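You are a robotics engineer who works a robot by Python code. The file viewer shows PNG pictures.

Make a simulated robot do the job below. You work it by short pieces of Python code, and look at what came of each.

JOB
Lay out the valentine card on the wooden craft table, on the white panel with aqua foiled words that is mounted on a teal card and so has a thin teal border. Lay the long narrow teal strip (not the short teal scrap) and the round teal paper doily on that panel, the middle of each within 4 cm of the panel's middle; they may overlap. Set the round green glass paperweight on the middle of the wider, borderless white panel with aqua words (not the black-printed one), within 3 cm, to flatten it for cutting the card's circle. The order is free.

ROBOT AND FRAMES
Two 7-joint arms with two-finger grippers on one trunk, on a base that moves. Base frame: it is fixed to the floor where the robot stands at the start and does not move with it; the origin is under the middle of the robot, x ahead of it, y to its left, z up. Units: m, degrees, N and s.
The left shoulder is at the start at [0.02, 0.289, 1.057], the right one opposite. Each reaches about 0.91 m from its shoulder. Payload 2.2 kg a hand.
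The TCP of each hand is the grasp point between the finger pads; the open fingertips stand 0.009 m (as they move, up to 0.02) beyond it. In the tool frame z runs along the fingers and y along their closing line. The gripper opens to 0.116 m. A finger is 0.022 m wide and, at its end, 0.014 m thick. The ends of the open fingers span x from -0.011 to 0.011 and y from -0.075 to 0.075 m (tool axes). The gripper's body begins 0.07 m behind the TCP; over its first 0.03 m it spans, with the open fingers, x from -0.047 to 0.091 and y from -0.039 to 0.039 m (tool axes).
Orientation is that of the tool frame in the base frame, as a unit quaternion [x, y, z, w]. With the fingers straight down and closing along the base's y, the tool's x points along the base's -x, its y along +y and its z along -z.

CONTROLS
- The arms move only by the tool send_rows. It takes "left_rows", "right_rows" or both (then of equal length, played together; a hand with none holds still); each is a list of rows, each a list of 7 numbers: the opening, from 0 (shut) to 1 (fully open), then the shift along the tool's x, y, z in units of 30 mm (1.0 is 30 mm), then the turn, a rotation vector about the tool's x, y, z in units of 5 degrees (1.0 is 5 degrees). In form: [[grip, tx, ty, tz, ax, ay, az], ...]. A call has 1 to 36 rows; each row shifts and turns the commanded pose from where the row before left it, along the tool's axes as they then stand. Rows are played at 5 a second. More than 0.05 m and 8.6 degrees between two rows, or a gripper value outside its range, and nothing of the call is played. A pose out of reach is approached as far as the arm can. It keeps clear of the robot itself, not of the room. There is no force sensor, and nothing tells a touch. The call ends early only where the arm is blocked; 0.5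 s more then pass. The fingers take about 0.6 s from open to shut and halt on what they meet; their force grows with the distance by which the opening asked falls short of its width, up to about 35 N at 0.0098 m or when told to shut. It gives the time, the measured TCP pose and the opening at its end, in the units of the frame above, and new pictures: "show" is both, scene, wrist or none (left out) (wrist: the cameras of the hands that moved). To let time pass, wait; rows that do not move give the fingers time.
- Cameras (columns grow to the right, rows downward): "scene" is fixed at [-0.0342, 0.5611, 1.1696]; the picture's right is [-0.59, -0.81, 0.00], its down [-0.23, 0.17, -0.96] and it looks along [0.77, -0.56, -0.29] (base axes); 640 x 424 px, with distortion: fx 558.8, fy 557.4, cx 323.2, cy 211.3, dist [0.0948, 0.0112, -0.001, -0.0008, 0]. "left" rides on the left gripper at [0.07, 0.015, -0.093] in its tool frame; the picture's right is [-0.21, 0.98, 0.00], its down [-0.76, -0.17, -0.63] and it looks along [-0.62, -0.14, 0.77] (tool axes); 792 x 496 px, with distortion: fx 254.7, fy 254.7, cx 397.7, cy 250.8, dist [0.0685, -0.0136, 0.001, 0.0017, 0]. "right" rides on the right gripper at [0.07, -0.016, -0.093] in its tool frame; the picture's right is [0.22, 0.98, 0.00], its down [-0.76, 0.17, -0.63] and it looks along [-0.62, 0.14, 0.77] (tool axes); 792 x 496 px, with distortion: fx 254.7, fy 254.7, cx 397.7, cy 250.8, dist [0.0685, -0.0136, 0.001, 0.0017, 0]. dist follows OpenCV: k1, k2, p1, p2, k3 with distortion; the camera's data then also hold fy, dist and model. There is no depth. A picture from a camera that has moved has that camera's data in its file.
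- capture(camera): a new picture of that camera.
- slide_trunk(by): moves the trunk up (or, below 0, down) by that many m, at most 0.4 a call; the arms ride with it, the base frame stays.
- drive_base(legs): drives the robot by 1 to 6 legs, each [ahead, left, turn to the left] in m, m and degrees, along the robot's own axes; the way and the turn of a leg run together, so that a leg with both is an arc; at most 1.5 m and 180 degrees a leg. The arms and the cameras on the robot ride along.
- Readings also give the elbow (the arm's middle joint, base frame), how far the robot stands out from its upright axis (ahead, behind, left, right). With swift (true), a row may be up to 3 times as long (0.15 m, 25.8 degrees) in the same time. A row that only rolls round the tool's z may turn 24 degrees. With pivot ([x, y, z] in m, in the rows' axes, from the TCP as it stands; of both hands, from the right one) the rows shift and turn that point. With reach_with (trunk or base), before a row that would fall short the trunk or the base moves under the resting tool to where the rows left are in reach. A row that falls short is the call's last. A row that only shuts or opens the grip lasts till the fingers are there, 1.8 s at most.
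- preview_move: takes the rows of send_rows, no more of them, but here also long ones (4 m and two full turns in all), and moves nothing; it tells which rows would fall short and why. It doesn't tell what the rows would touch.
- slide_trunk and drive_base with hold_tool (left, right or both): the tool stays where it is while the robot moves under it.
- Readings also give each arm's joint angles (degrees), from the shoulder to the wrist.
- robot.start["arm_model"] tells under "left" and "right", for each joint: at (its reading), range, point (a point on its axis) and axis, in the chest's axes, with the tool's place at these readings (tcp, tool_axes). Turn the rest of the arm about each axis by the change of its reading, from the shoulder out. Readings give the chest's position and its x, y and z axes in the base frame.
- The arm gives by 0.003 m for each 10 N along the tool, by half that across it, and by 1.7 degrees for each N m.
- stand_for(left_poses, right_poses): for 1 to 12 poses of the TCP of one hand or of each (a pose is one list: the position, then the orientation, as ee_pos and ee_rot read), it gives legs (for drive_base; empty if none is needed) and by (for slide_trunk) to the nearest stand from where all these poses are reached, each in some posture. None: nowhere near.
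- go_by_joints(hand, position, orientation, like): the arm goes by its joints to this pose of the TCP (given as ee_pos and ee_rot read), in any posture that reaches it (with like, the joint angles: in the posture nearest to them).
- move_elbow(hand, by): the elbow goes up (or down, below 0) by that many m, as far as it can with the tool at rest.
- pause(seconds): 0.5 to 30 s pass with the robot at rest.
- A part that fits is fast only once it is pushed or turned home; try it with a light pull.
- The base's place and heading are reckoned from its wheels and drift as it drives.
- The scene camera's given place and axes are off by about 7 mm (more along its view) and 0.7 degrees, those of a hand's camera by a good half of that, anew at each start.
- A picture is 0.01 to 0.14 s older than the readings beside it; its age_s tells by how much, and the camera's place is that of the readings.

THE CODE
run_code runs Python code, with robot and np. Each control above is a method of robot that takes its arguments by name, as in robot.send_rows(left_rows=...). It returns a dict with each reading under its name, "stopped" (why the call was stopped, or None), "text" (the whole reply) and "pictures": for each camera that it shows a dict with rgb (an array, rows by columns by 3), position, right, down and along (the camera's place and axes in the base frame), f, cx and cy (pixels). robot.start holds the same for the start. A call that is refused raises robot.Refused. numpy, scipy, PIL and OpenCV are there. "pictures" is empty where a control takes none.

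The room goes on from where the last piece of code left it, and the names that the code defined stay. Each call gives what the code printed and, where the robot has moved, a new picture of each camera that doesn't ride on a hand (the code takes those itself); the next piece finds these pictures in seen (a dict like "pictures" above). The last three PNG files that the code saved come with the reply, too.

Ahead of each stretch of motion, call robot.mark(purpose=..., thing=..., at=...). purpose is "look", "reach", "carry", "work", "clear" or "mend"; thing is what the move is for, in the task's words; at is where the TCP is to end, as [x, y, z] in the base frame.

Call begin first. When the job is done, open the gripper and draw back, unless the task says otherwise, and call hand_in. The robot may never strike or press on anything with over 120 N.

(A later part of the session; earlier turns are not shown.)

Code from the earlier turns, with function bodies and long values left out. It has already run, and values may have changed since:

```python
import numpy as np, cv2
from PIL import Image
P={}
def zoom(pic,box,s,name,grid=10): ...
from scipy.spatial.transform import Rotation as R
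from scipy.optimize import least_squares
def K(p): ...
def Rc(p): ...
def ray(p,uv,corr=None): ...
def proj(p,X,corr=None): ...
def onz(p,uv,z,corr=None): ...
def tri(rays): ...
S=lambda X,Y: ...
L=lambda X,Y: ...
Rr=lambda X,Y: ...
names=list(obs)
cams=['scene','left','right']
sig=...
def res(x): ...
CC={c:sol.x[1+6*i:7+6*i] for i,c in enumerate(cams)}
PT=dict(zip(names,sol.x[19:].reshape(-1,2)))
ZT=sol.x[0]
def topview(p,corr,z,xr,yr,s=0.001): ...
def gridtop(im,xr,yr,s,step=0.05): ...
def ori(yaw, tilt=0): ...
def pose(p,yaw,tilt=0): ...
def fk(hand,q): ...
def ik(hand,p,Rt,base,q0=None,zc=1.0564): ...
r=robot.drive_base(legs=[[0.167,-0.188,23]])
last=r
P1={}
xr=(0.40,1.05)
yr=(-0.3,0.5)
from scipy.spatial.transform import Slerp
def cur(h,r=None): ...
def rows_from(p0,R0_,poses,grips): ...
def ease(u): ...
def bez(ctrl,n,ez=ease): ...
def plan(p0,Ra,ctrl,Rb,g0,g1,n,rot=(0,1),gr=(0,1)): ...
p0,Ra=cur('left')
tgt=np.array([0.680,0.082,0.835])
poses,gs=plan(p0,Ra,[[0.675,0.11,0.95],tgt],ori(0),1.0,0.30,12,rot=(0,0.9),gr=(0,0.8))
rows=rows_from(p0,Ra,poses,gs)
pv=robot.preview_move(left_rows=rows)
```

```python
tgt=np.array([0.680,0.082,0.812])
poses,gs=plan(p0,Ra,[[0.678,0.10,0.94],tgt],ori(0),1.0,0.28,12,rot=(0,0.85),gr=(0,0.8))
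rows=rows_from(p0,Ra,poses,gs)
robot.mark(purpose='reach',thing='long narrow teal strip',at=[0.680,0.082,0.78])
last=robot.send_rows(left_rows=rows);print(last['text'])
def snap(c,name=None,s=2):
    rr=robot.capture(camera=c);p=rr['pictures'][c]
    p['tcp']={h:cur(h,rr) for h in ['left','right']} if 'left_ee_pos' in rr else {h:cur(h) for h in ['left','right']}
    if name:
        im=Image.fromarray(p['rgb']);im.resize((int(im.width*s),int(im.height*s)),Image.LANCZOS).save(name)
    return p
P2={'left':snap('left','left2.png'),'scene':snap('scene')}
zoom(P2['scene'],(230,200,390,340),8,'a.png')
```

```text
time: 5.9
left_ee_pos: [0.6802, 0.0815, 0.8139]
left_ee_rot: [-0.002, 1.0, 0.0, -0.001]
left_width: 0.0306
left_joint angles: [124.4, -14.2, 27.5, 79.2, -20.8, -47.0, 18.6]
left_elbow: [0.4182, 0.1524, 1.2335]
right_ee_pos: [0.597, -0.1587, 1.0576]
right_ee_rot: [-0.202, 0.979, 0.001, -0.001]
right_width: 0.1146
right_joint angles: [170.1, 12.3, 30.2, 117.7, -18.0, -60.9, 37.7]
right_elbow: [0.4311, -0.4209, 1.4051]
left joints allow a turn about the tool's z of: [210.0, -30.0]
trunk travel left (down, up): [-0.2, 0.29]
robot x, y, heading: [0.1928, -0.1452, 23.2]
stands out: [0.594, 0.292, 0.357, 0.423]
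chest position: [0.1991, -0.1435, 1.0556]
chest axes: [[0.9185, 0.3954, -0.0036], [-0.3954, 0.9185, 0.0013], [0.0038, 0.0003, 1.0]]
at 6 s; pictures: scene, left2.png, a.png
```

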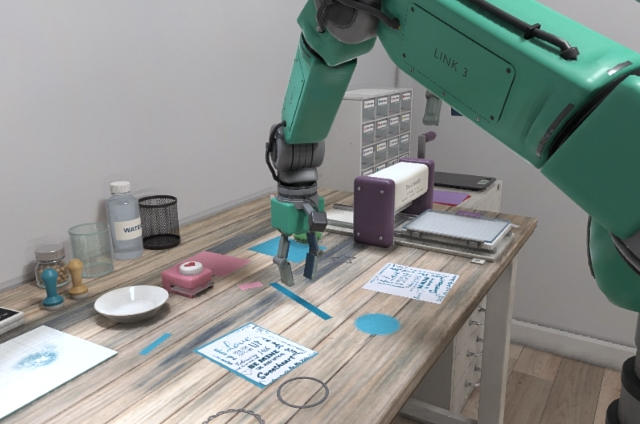

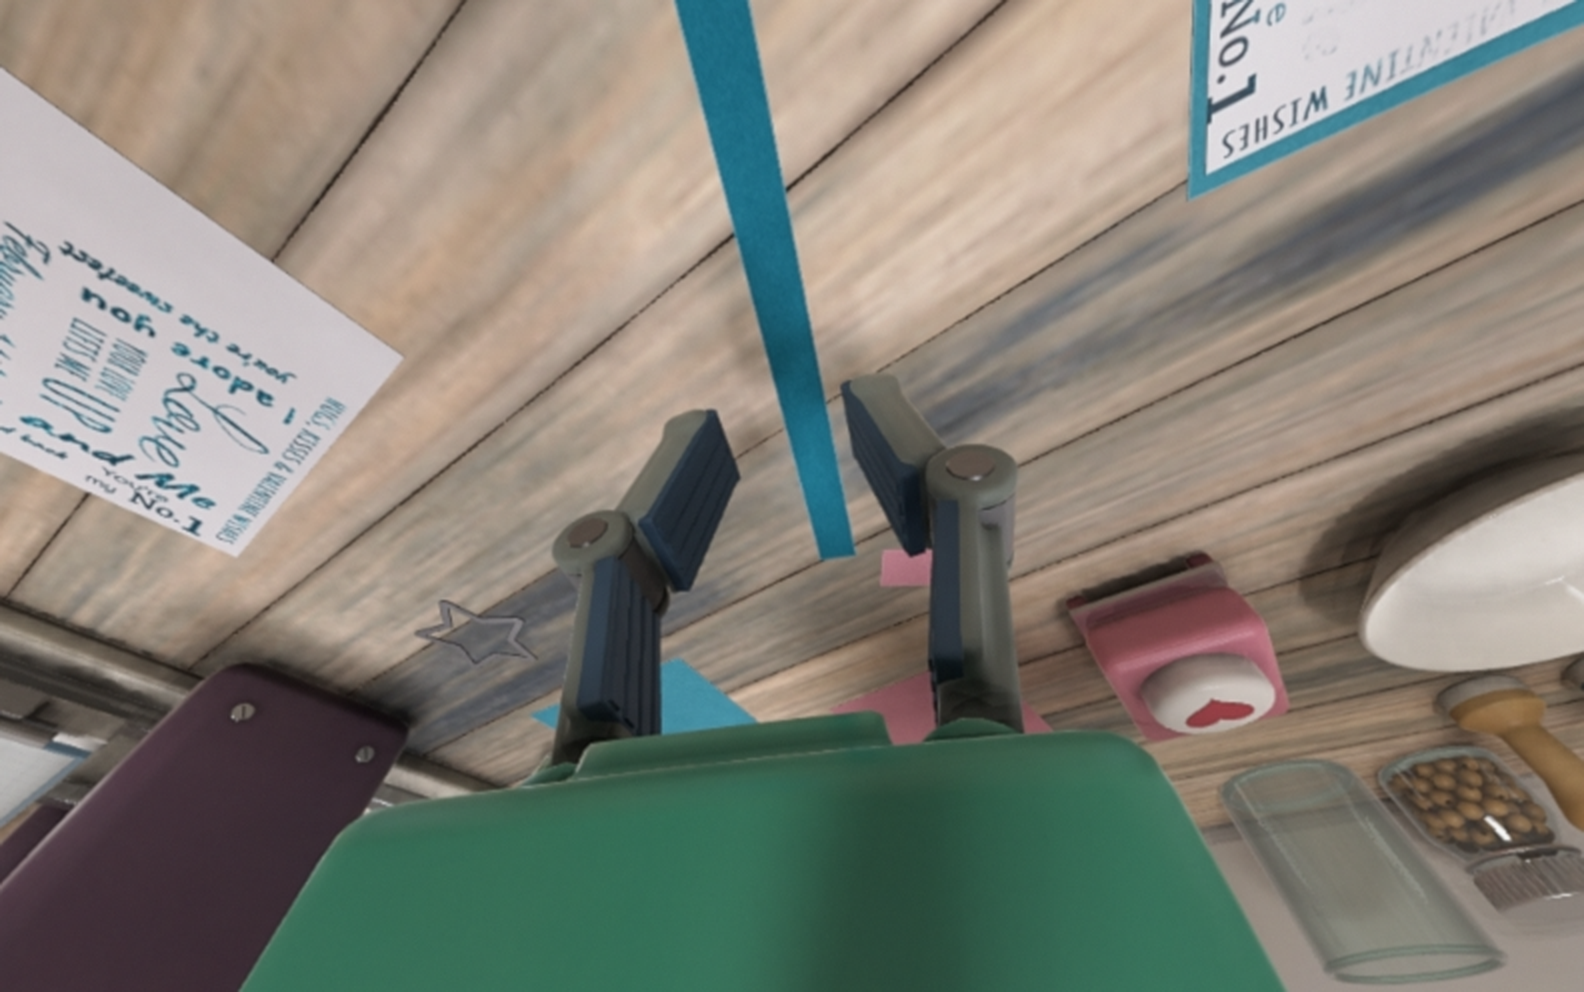

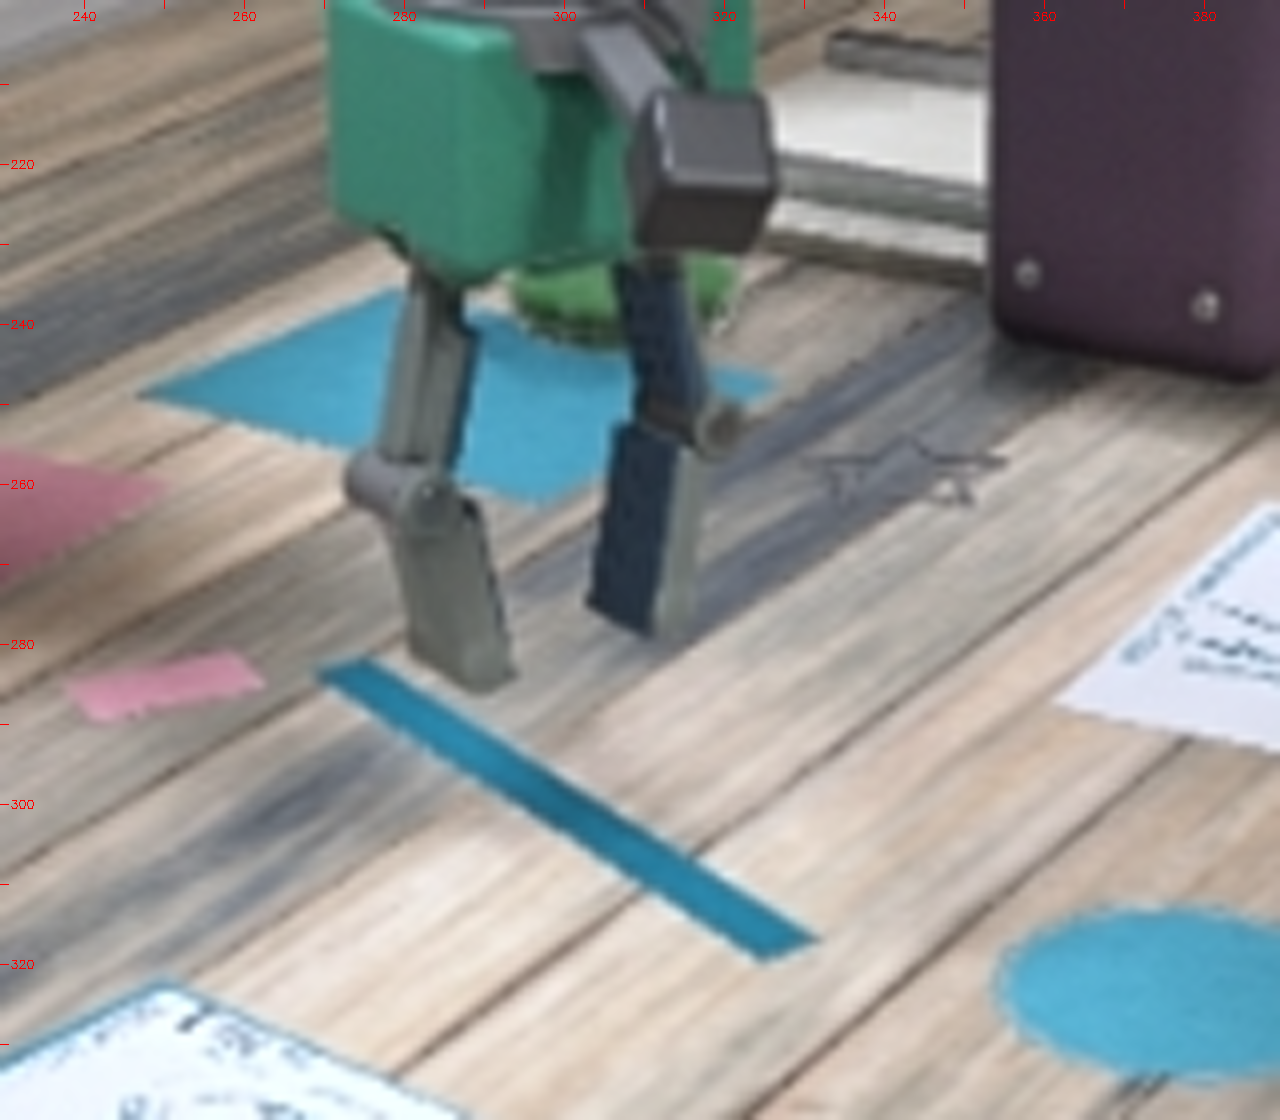

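```python
# views: (camera, picture, stand) ; stand 0 views get an odometry offset
VIEWS=[('scene',P['scene'],0),('left',P['left'],0),('right',P['right'],0),('left',P1['left'],1),('right',P1['right'],1),('left',P2['left'],1)]
state=dict(z=ZT,cc={c:CC[c].copy() for c in cams},odo=np.array([0.004,-0.002,0.]),dv={},tilt=np.zeros(2))
def vpic(i,st):
    c,p,s=VIEWS[i];q=dict(p)
    Rm=Rc(p);o=np.array(p['position'],float);k=st['cc'][c]
    o=o+Rm@k[:3];Rm=Rm@R.from_rotvec(k[3:]).as_matrix()
    if i in st['dv']:
        d=st['dv'][i];o=o+d[:3];Rm=R.from_rotvec(d[3:]).as_matrix()@Rm
    if s==0:
        Ro=R.from_euler('z',st['odo'][2]).as_matrix();c0=np.array([0.65,0.05,0])
        o=Ro@(o-c0)+c0+np.r_[st['odo'][:2],0];Rm=Ro@Rm
    q['position']=o;q['right'],q['down'],q['along']=Rm.T
    return q
def patch(q,c,z,h=0.018,s=0.0005):
    return topview(q,None,z,(c[0]-h,c[0]+h+1e-9),(c[1]-h,c[1]+h+1e-9),s)
def feat(im):
    f=np.log(im.astype(np.float32)+15);f=cv2.GaussianBlur(f,(0,0),1.5)
    return f-f.mean((0,1))
anch=[PT[k]+[0.004,-0.002] for k in names]+[np.array(a) for a in [(0.777,0.138),(0.777,0.10),(0.775,-0.09),(0.668,0.347),(0.699,0.298),(0.615,0.228),(0.58,0.22),(0.545,0.215),(0.66,-0.11),(0.62,-0.125),(0.58,-0.135),(0.685,-0.135),(0.655,-0.075),(0.558,0.055),(0.558,0.012),(0.515,0.055),(0.515,0.012),(0.689,0.374),(0.736,0.458),(0.638,0.205),(0.605,0.19),(1.03,-0.095)]]
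def match(verbose=False):
    Q=[vpic(i,state) for i in range(len(VIEWS))];O=[]
    for a in anch:
        X=np.r_[a,state['z']];cand=[]
        for i,q in enumerate(Q):
            if (X-q['position'])@q['along']<0.03: continue
            n=(X-q['position'])@Rc(q)
            if (n[0]**2+n[1]**2)/n[2]**2>3.5: continue
            cs=proj(q,X+np.array([[1,1,0],[1,-1,0],[-1,1,0],[-1,-1,0]])*0.013)
            H,W=q['rgb'].shape[:2]
            if cs.min()<2 or cs[:,0].max()>W-3 or cs[:,1].max()>H-3: continue
            cand.append(i)
        if len(cand)<2: continue
        sm={i:feat(patch(Q[i],a,state['z'],0.013)) for i in cand};bg={i:feat(patch(Q[i],a,state['z'],0.019)) for i in cand}
        best=None
        for ref in cand:
            ob={ref:proj(Q[ref],X)};sc=0
            for i in cand:
                if i==ref: continue
                m=cv2.matchTemplate(bg[i],sm[ref],cv2.TM_CCOEFF_NORMED)
                r_,c_=np.unravel_index(m.argmax(),m.shape)
                if m.max()<0.85 or r_ in(0,m.shape[0]-1) or c_ in(0,m.shape[1]-1): continue
                dr=0.5*(m[r_-1,c_]-m[r_+1,c_])/(m[r_-1,c_]-2*m[r_,c_]+m[r_+1,c_]);dc=0.5*(m[r_,c_-1]-m[r_,c_+1])/(m[r_,c_-1]-2*m[r_,c_]+m[r_,c_+1])
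                off=-np.array([r_+dr-12,c_+dc-12])*0.0005
                ob[i]=proj(Q[i],X+np.r_[off,0]);sc+=m.max()
            if best is None or sc>best[0]: best=(sc,ob)
        if len(best[1])>=2: O.append((a,best[1]))
    return O
def ba(O):
    nv=len(VIEWS)
    def un(x):
        return dict(z=x[0],cc={c:x[1+6*i:7+6*i] for i,c in enumerate(cams)},odo=x[19:22],dv={i:x[22+6*(i-1):22+6*i] for i in range(1,nv)}),x[22+6*(nv-1):].reshape(-1,2)
    idx={i:[j for j,(a,ob) in enumerate(O) if i in ob] for i in range(nv)}
    uvs={i:np.array([O[j][1][i] for j in idx[i]]) for i in range(nv)}
    def f(x):
        st,pts=un(x);r=[]
        for i in range(nv):
            if not idx[i]: continue
            q=vpic(i,st);r.append(((proj(q,np.c_[pts[idx[i]],np.full(len(idx[i]),st['z'])])-uvs[i])/0.35).ravel())
        for c in cams: r.append(st['cc'][c]/sig[c])
        r.append(st['odo']/[.01,.01,.02])
        for i in range(1,nv): r.append(st['dv'][i]/([.0006]*3+[np.radians(.12)]*3))
        return np.concatenate(r)
    x0=np.r_[state['z'],np.concatenate([state['cc'][c] for c in cams]),state['odo'],np.concatenate([state['dv'].get(i,np.zeros(6)) for i in range(1,nv)]),np.array([a for a,_ in O]).ravel()]
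    s=least_squares(f,x0,x_scale=0.001,loss='soft_l1',f_scale=2,max_nfev=25)
    cov=np.linalg.inv(s.jac.T@s.jac);st,pts=un(s.x);state.update(st)
    print('z %.4f +- %.4f rms %.2f'%(st['z'],np.sqrt(cov[0,0]),np.sqrt(np.mean(s.fun**2))),{i:len(idx[i]) for i in idx},'odo',st['odo'].round(4))
    for c in cams: print(c,st['cc'][c][:3].round(4),np.degrees(st['cc'][c][3:]).round(2))
    for i in range(1,nv): print(i,st['dv'][i][:3].round(4),np.degrees(st['dv'][i][3:]).round(2))
for it in range(2): ba(match())
zoom(P2['left'],(300,150,500,310),7,'a.png')
xr=(0.58,0.80);yr=(-0.06,0.22)
Image.fromarray(gridtop(topview(vpic(5,state),None,state['z'],xr,yr,0.00025),xr,yr,0.00025,0.02)).save('b.png')
```

```text
z 0.7606 +- 0.0026 rms 0.46 {0: 38, 1: 37, 2: 30, 3: 22, 4: 33, 5: 11} odo [ 0.0025 -0.0011  0.0014]
scene [0.001  0.0026 0.0022] [0.11 0.49 0.37]
left [0.0019 0.0006 0.0004] [-0.27 -0.44  0.22]
right [ 0.0021  0.0009 -0.0004] [ 0.12 -0.   -0.31]
1 [ 0.0001 -0.0001 -0.0001] [-0.01 -0.03 -0.01]
2 [-0.      0.0001 -0.    ] [-0.03 -0.01  0.06]
3 [-0.0004  0.      0.0002] [-0.    0.01 -0.08]
4 [0. 0. 0.] [-0.01  0.02 -0.03]
5 [ 0.0004 -0.     -0.0001] [-0.03 -0.01  0.02]
z 0.7608 +- 0.0026 rms 0.37 {0: 38, 1: 37, 2: 30, 3: 22, 4: 33, 5: 10} odo [ 0.0025 -0.001   0.0017]
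scene [0.0009 0.0024 0.0024] [0.1  0.49 0.36]
left [0.0018 0.0009 0.0006] [-0.23 -0.44  0.23]
right [ 0.0021  0.0009 -0.0001] [ 0.1   0.01 -0.31]
1 [ 0.     -0.0001 -0.0001] [-0.01 -0.05 -0.01]
2 [-0.      0.0001 -0.    ] [-0.03 -0.01  0.06]
3 [-0.0004  0.0001  0.0002] [-0.01  0.02 -0.07]
4 [ 0. -0.  0.] [-0.01  0.01 -0.02]
5 [ 0.0004 -0.0001 -0.    ] [-0.01 -0.01  0.02]
at 6 s; pictures: a.png, b.png
```

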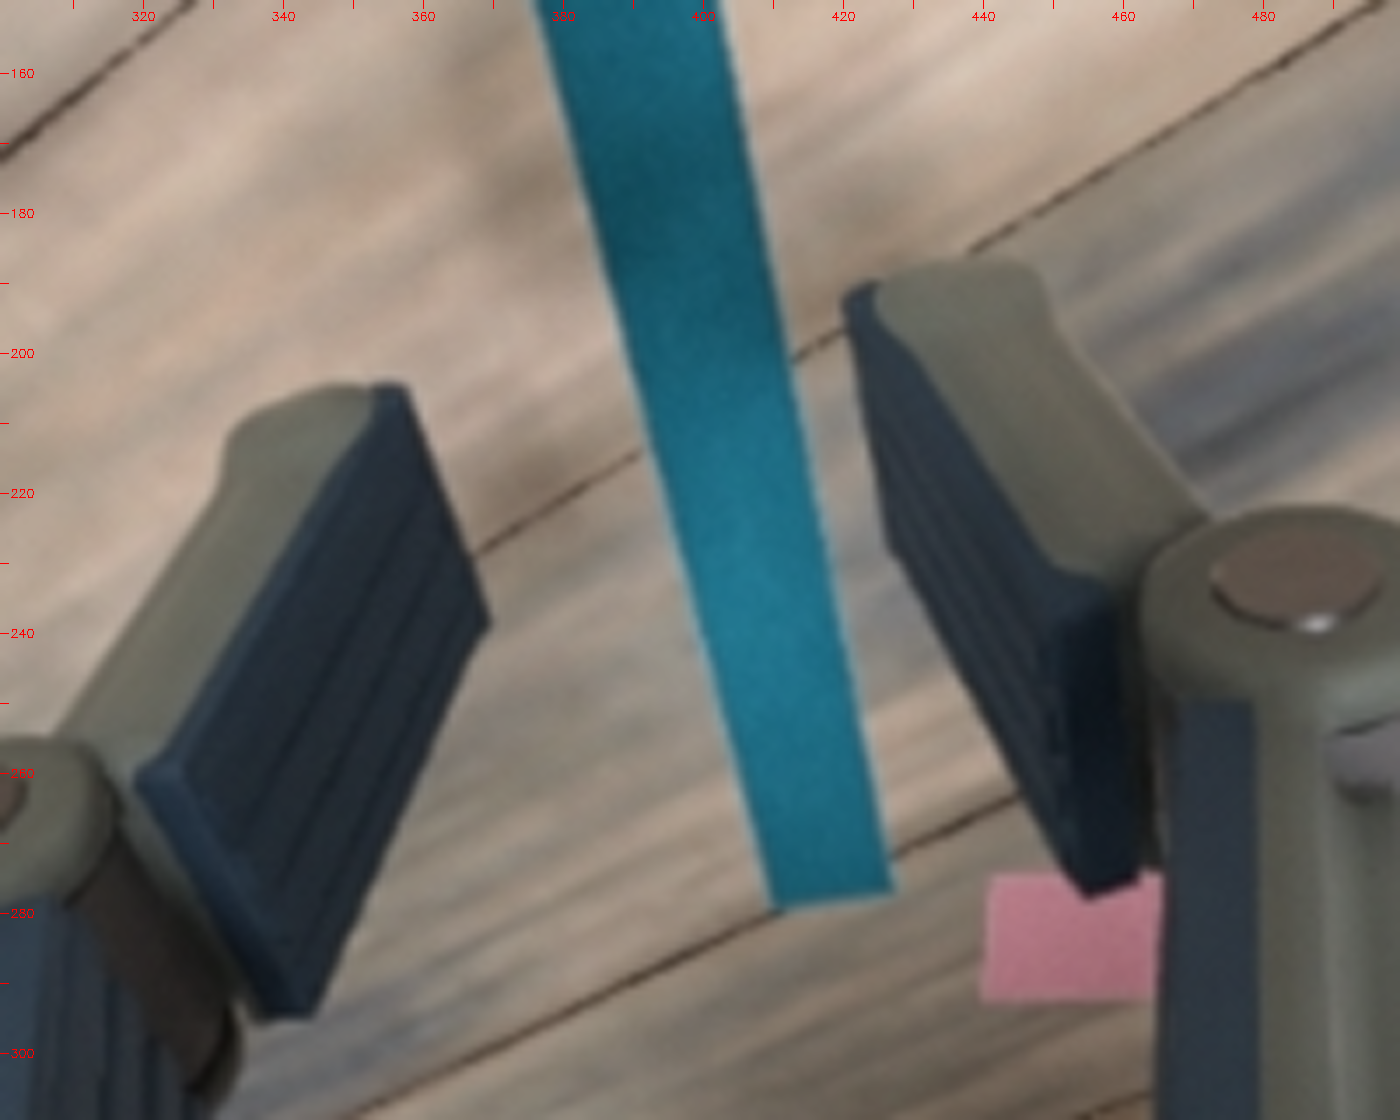

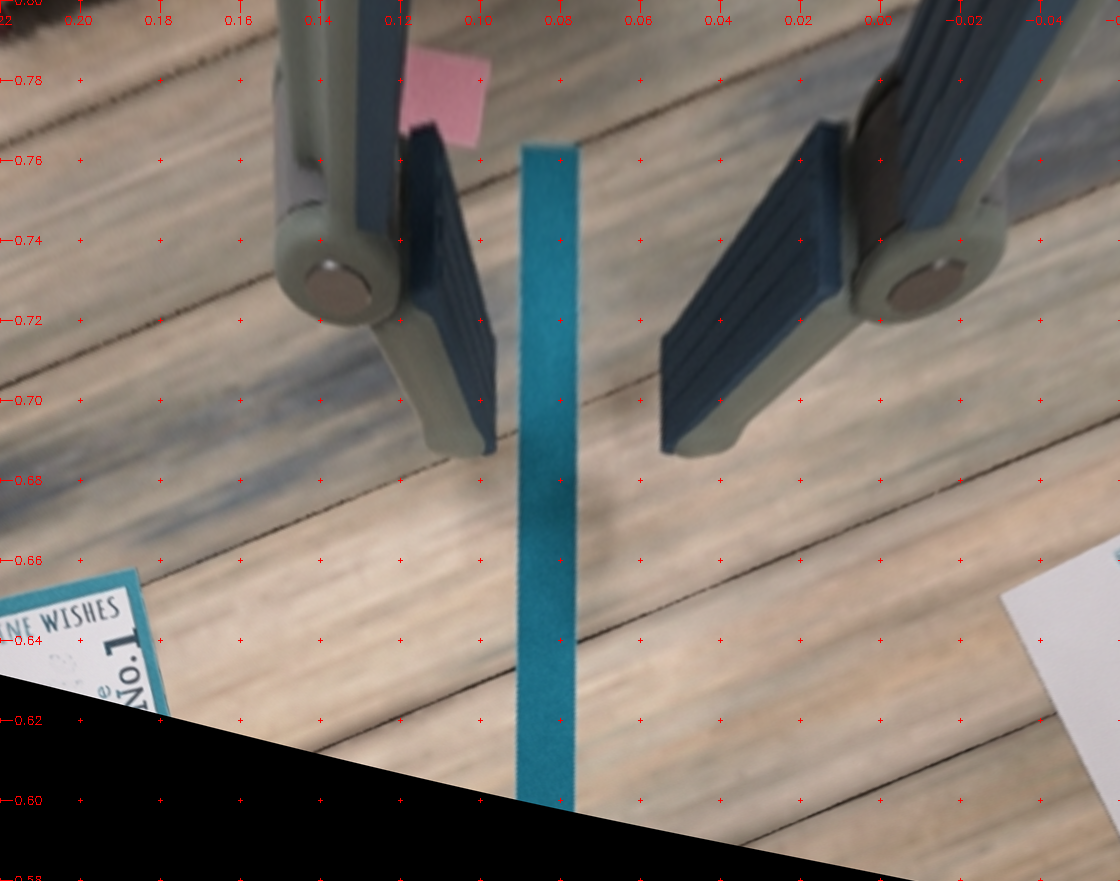

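```python
q5=vpic(5,state);pt,Rt=P2['left']['tcp']['left'];print(pt,Rt.as_euler('xyz',degrees=True))
def totool(q,uv,xt,pt,Rt):
    o,d=ray(q,uv);o=Rt.inv().apply(o-pt);d=Rt.inv().apply(d);return o+d*(xt-o[0])/d[0]
Z=lambda X,Y:(300+X/7-.5,150+Y/7-.5)
for nm,uv,xt in [('R near',Z(405,386),.011),('R far',Z(490,623),-.011),('L near',Z(845,297),.011),('L far',Z(888,548),-.011),('R base near',Z(180,775),.011),('R base far',Z(312,1015),-.011),('L base near',Z(1062,615),.011),('L base far',Z(1090,897),-.011),('R grey',Z(335,384),.011),('L grey',Z(965,260),.011),('R knuckle',(588/2-.25,533/2-.25),.0135),('L knuckle',(970/2-.25,463/2-.25),.0135)]:
    print(nm,totool(q5,uv,xt,pt,Rt).round(4))
qs=vpic(0,state)
Zs=lambda X,Y:(230+X/8-.5,200+Y/8-.5)
for a,b in [(Z(490,623),Zs(587,604)),(Z(405,386),Zs(650,639)),(Z(845,297),Zs(517,677))]:
    X=tri([ray(q5,a),ray(qs,b)]);print(X.round(4),Rt.inv().apply(X-pt).round(4),proj(qs,X)-b)
q1=vpic(1,state);pt0,Rt0=cur('left',robot.start)
Zb=lambda X,Y:(180+X/3.3-.5,160+Y/3.3-.5)
q3=vpic(3,state)
q1=dict(P['left']);
for nm,uv,xt in [('R near',Zb(266,243),.011),('R far',Zb(340,347),-.011),('L near',Zb(1180,60),.011),('L far',Zb(1160,190),-.011),('R base near',Zb(232,430),.011),('R base far',Zb(331,523),-.011),('R knuckle',Zb(116,477),.0135),('L knuckle',Zb(1350,278),.0135)]:
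    o,d=ray(P['left'],uv,state['cc']['left']);o=Rt0.inv().apply(o-pt0);d=Rt0.inv().apply(d);print('open',nm,(o+d*(xt-o[0])/d[0]).round(4))
```

```text
[0.6802 0.0815 0.8139] [ 1.79999771e+02 -1.14591062e-01 -1.79770817e+02]
R near [ 0.011  -0.0161  0.0178]
R far [-0.011  -0.0166  0.0185]
L near [0.011  0.0155 0.0176]
L far [-0.011   0.0153  0.0187]
R base near [ 0.011  -0.0239 -0.0218]
R base far [-0.011  -0.0247 -0.0203]
L base near [ 0.011   0.0242 -0.0214]
L base far [-0.011   0.0239 -0.0203]
R grey [ 0.011  -0.0218  0.0203]
L grey [0.011  0.0239 0.0193]
R knuckle [ 0.0135 -0.0343 -0.0253]
L knuckle [ 0.0135  0.0349 -0.0245]
[0.6911 0.065  0.7955] [-0.0109 -0.0166  0.0184] [-0.03220723 -0.00684442]
[0.6696 0.0646 0.7948] [ 0.0107 -0.0169  0.0191] [-0.30258528 -0.01734151]
[0.6698 0.0969 0.7949] [0.0103 0.0155 0.019 ] [-0.03212443 -0.01059308]
open R near [ 0.011  -0.0669  0.0103]
open R far [-0.011  -0.067   0.0104]
open L near [0.011  0.064  0.0093]
open L far [-0.011   0.0649  0.0123]
open R base near [ 0.011  -0.0524 -0.0302]
open R base far [-0.011  -0.0539 -0.027 ]
open R knuckle [ 0.0135 -0.0604 -0.0371]
open L knuckle [ 0.0135  0.0586 -0.0376]
at 6 s; pictures: none, as the robot has not moved
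```

```python
p0,Ra=cur('left')
tgt=np.array([0.679,0.0836,0.7785])
us=[0.35,0.68,0.88,0.96,1.0]
sl=Slerp([0,1],R.concatenate([Ra,ori(-0.4)]))
poses=[(p0+(tgt-p0)*np.array([min(1,u*1.4),min(1,u*1.4),u]),sl(min(1,u*1.4))) for u in us]
rows=rows_from(p0,Ra,poses,[0.24,0.22,0.22,0.22,0.22])
last=robot.send_rows(left_rows=rows);print(last['text'])
P3={'left':snap('left'),'scene':snap('scene')}
zoom(P3['left'],(300,130,500,290),7,'a.png')
zoom(P3['scene'],(255,250,355,330),12,'b.png')
```

```text
time: 7.2
left_ee_pos: [0.6797, 0.086, 0.7804]
left_ee_rot: [0.004, 1.0, 0.0, 0.0]
left_width: 0.0242
left_joint angles: [120.8, -15.0, 25.9, 78.4, -21.6, -44.3, 18.0]
left_elbow: [0.4294, 0.1515, 1.2089]
right_ee_pos: [0.597, -0.1588, 1.0577]
right_ee_rot: [-0.202, 0.979, 0.001, -0.001]
right_width: 0.1146
right_joint angles: [170.1, 12.3, 30.2, 117.7, -18.0, -60.9, 37.7]
right_elbow: [0.4311, -0.4209, 1.4051]
left joints allow a turn about the tool's z of: [210.0, -30.0]
trunk travel left (down, up): [-0.2, 0.29]
robot x, y, heading: [0.1928, -0.1452, 23.2]
stands out: [0.595, 0.292, 0.357, 0.424]
chest position: [0.199, -0.1436, 1.0556]
chest axes: [[0.9185, 0.3954, -0.0035], [-0.3954, 0.9185, 0.0013], [0.0038, 0.0002, 1.0]]
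at 7 s; pictures: scene, a.png, b.png
```

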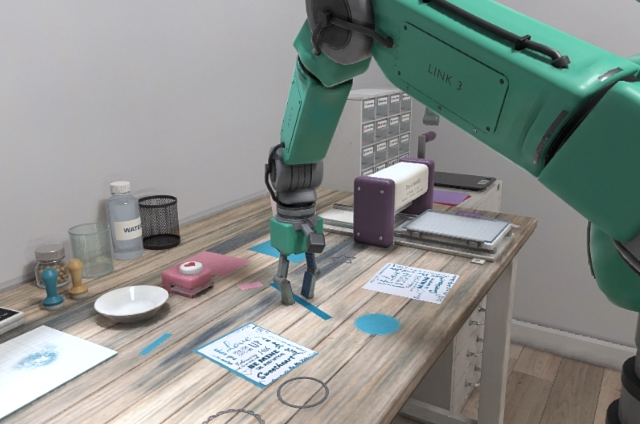

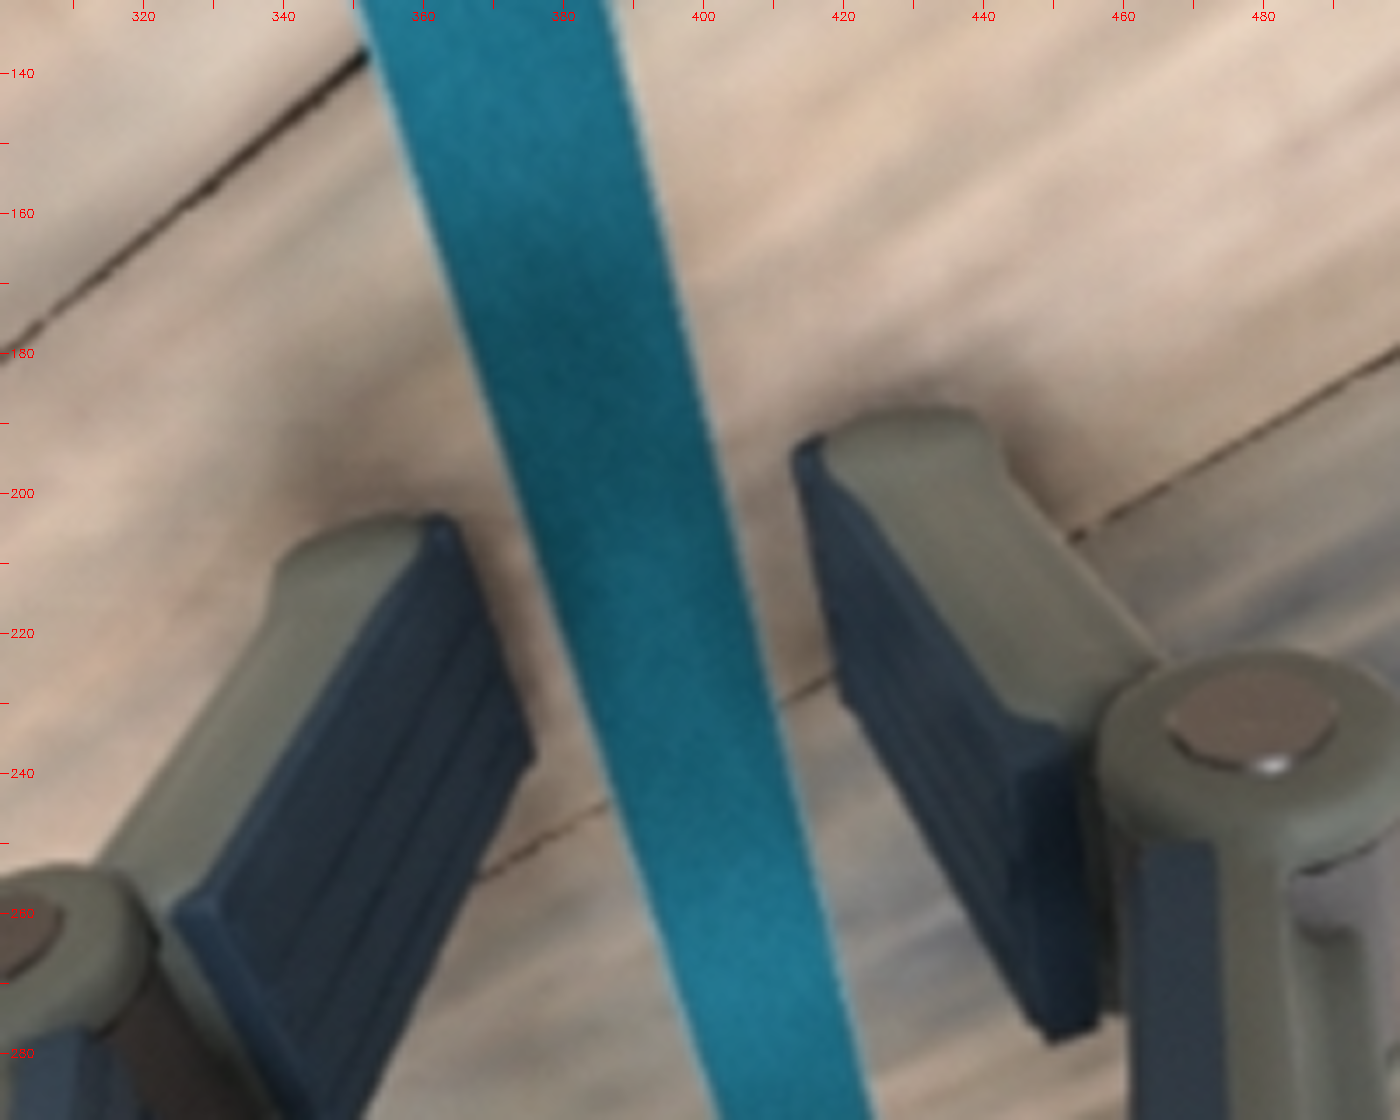

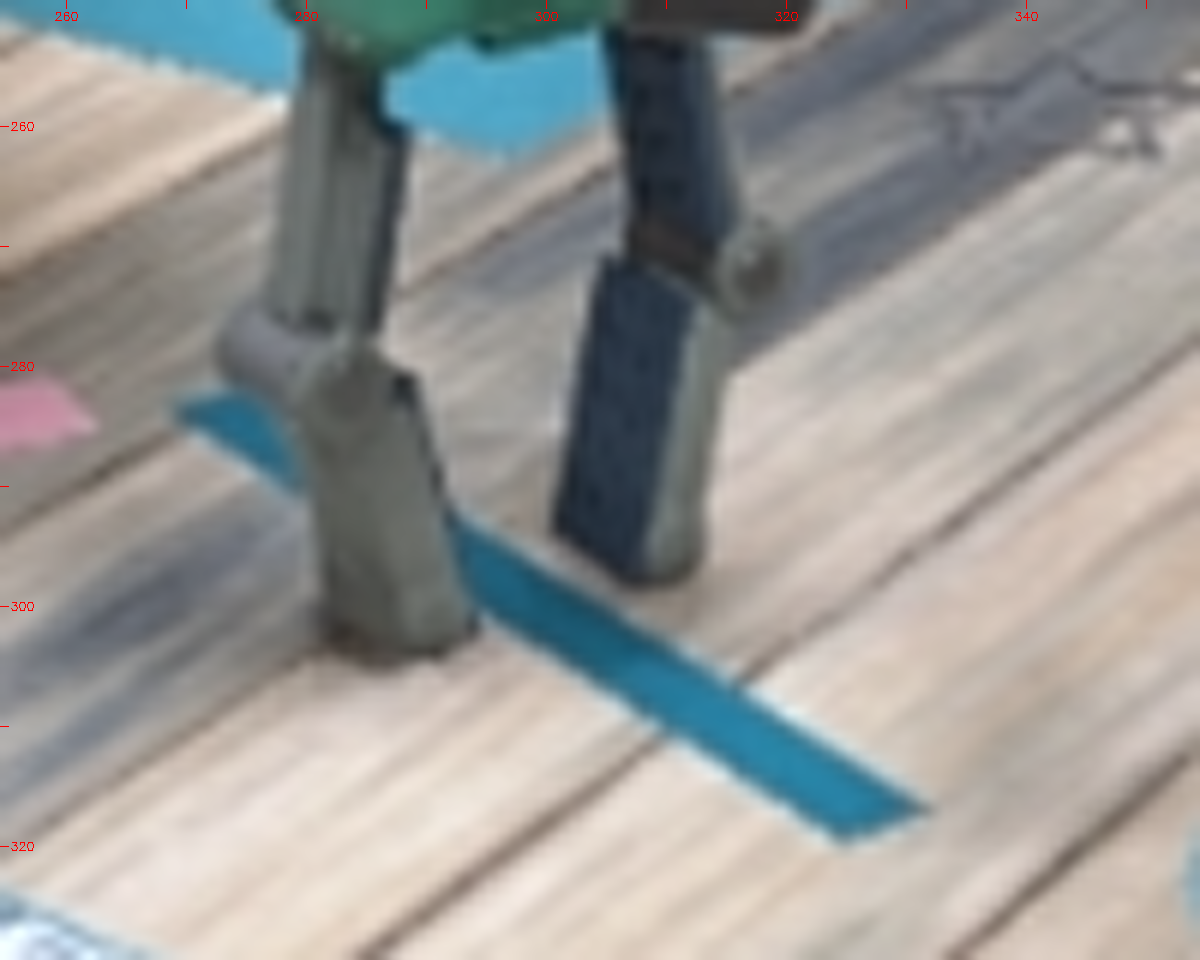

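```python
last=robot.send_rows(left_rows=[[0.16,0,0,0,0,0,0],[0.11,0,0,0,0,0,0],[0.07,0,0,0,0,0,0]]);print(last['text'][:200])
P4={'left':snap('left'),'scene':snap('scene')}
zoom(P4['left'],(300,130,500,290),7,'a.png')
zoom(P4['scene'],(255,250,355,330),12,'b.png')
```

```text
time: 8.8
left_ee_pos: [0.6784, 0.084, 0.7797]
left_ee_rot: [0.004, 1.0, 0.001, 0.0]
left_width: 0.0068
left_joint angles: [120.8, -15.1, 25.9, 78.5, -21.6, -44.2, 18.1]
left_elbow: [0.4294, 0.1515, 1
at 9 s; pictures: scene, a.png, b.png
```

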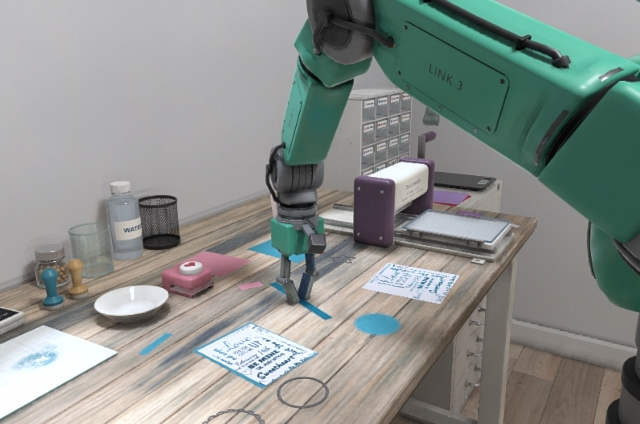

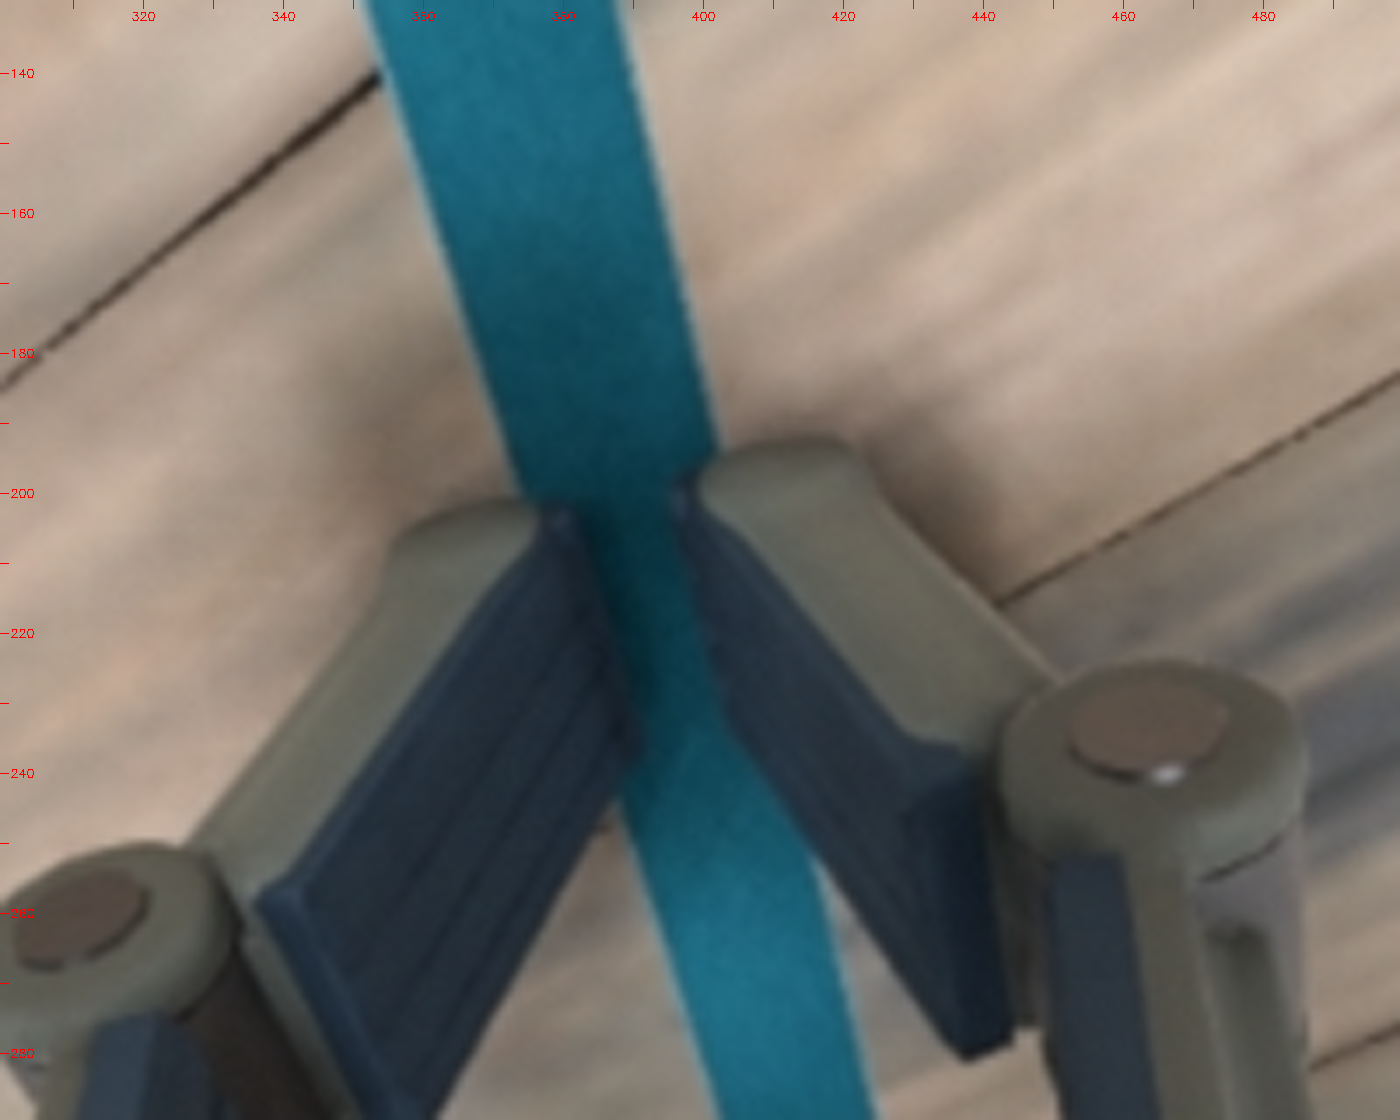

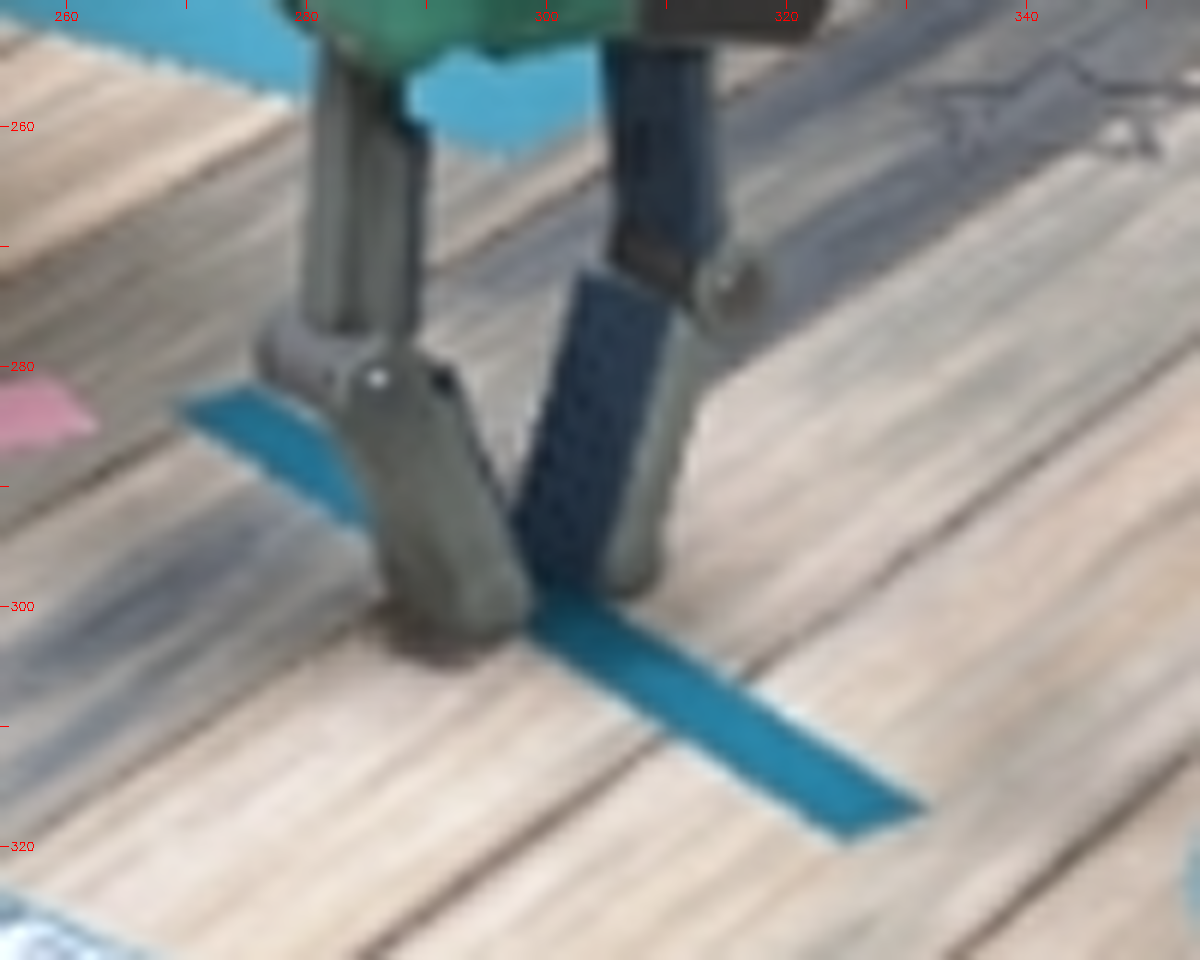

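```python
VIEWS+= [('left',P3['left'],1),('left',P4['left'],1)]
ba(match())
for i,Pk in [(6,P3),(7,P4)]:
    q=vpic(i,state);print(i,q['position'].round(4),Pk['left']['tcp']['left'][0])
# side profile of fingers: warp the hand picture on to the plane tool x=+0.011
def planeview(p,corr,pt,Rt,xt,yr,zr,s):
    ys=np.arange(yr[0],yr[1],s);zs=np.arange(zr[0],zr[1],s);Y,Zz=np.meshgrid(ys,zs)
    W=pt+Rt.apply(np.c_[np.full(Y.size,xt),Y.ravel(),Zz.ravel()])
    uv=proj(p,W,corr)
    im=cv2.remap(p['rgb'],uv[:,0].reshape(Y.shape).astype(np.float32),uv[:,1].reshape(Y.shape).astype(np.float32),cv2.INTER_CUBIC)
    im=np.clip(255*(im/255.)**0.6,0,255).astype(np.uint8)
    for z in np.arange(0,zr[1],0.005):
        r=int((z-zr[0])/s);cv2.line(im,(0,r),(im.shape[1],r),(255,0,0),1);cv2.putText(im,f'{z:.3f}',(2,r-2),0,0.4,(255,0,0),1)
    for y in np.arange(np.ceil(yr[0]/.005)*.005,yr[1],0.005):
        c=int((y-yr[0])/s);cv2.line(im,(c,0),(c,15),(255,0,0),1);cv2.putText(im,f'{y*1000:.0f}',(c-8,28),0,0.4,(255,0,0),1)
    return im
ims=[planeview(Pk['left'],state['cc']['left'],*Pk['left']['tcp']['left'],0.011,(-0.035,0.035),(0.003,0.024),0.00005) for Pk in (P2,P3,P4)]
Image.fromarray(np.vstack(ims)).save('a.png')
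Image.fromarray(P4['left']['rgb']).resize((1584,992),Image.LANCZOS).save('b.png')
```

```text
z 0.7590 +- 0.0026 rms 0.56 {0: 38, 1: 37, 2: 30, 3: 22, 4: 33, 5: 10, 6: 9, 7: 8} odo [ 0.0018 -0.0004  0.0013]
scene [-0.0004  0.0031  0.0008] [0.11 0.5  0.38]
left [0.0031 0.0017 0.0015] [-0.28 -0.44  0.26]
right [0.0015 0.0011 0.0001] [ 0.11 -0.04 -0.29]
1 [ 0.     -0.0001 -0.0002] [-0.01 -0.02 -0.  ]
2 [-0.      0.0001 -0.    ] [-0.03 -0.01  0.06]
3 [-0.0005  0.0002  0.0001] [-0.01  0.02 -0.08]
4 [0.     0.     0.0001] [-0.01  0.02 -0.03]
5 [-0.0001 -0.0002 -0.0008] [-0.    0.04  0.03]
6 [-0.0004 -0.0005  0.    ] [ 0.05 -0.01 -0.01]
7 [0.0012 0.0005 0.0009] [-0.07 -0.06 -0.01]
6 [0.6132 0.1035 0.8748] [0.6797 0.086  0.7804]
7 [0.6121 0.1027 0.8738] [0.6784 0.084  0.7797]
at 9 s; pictures: a.png, b.png
```

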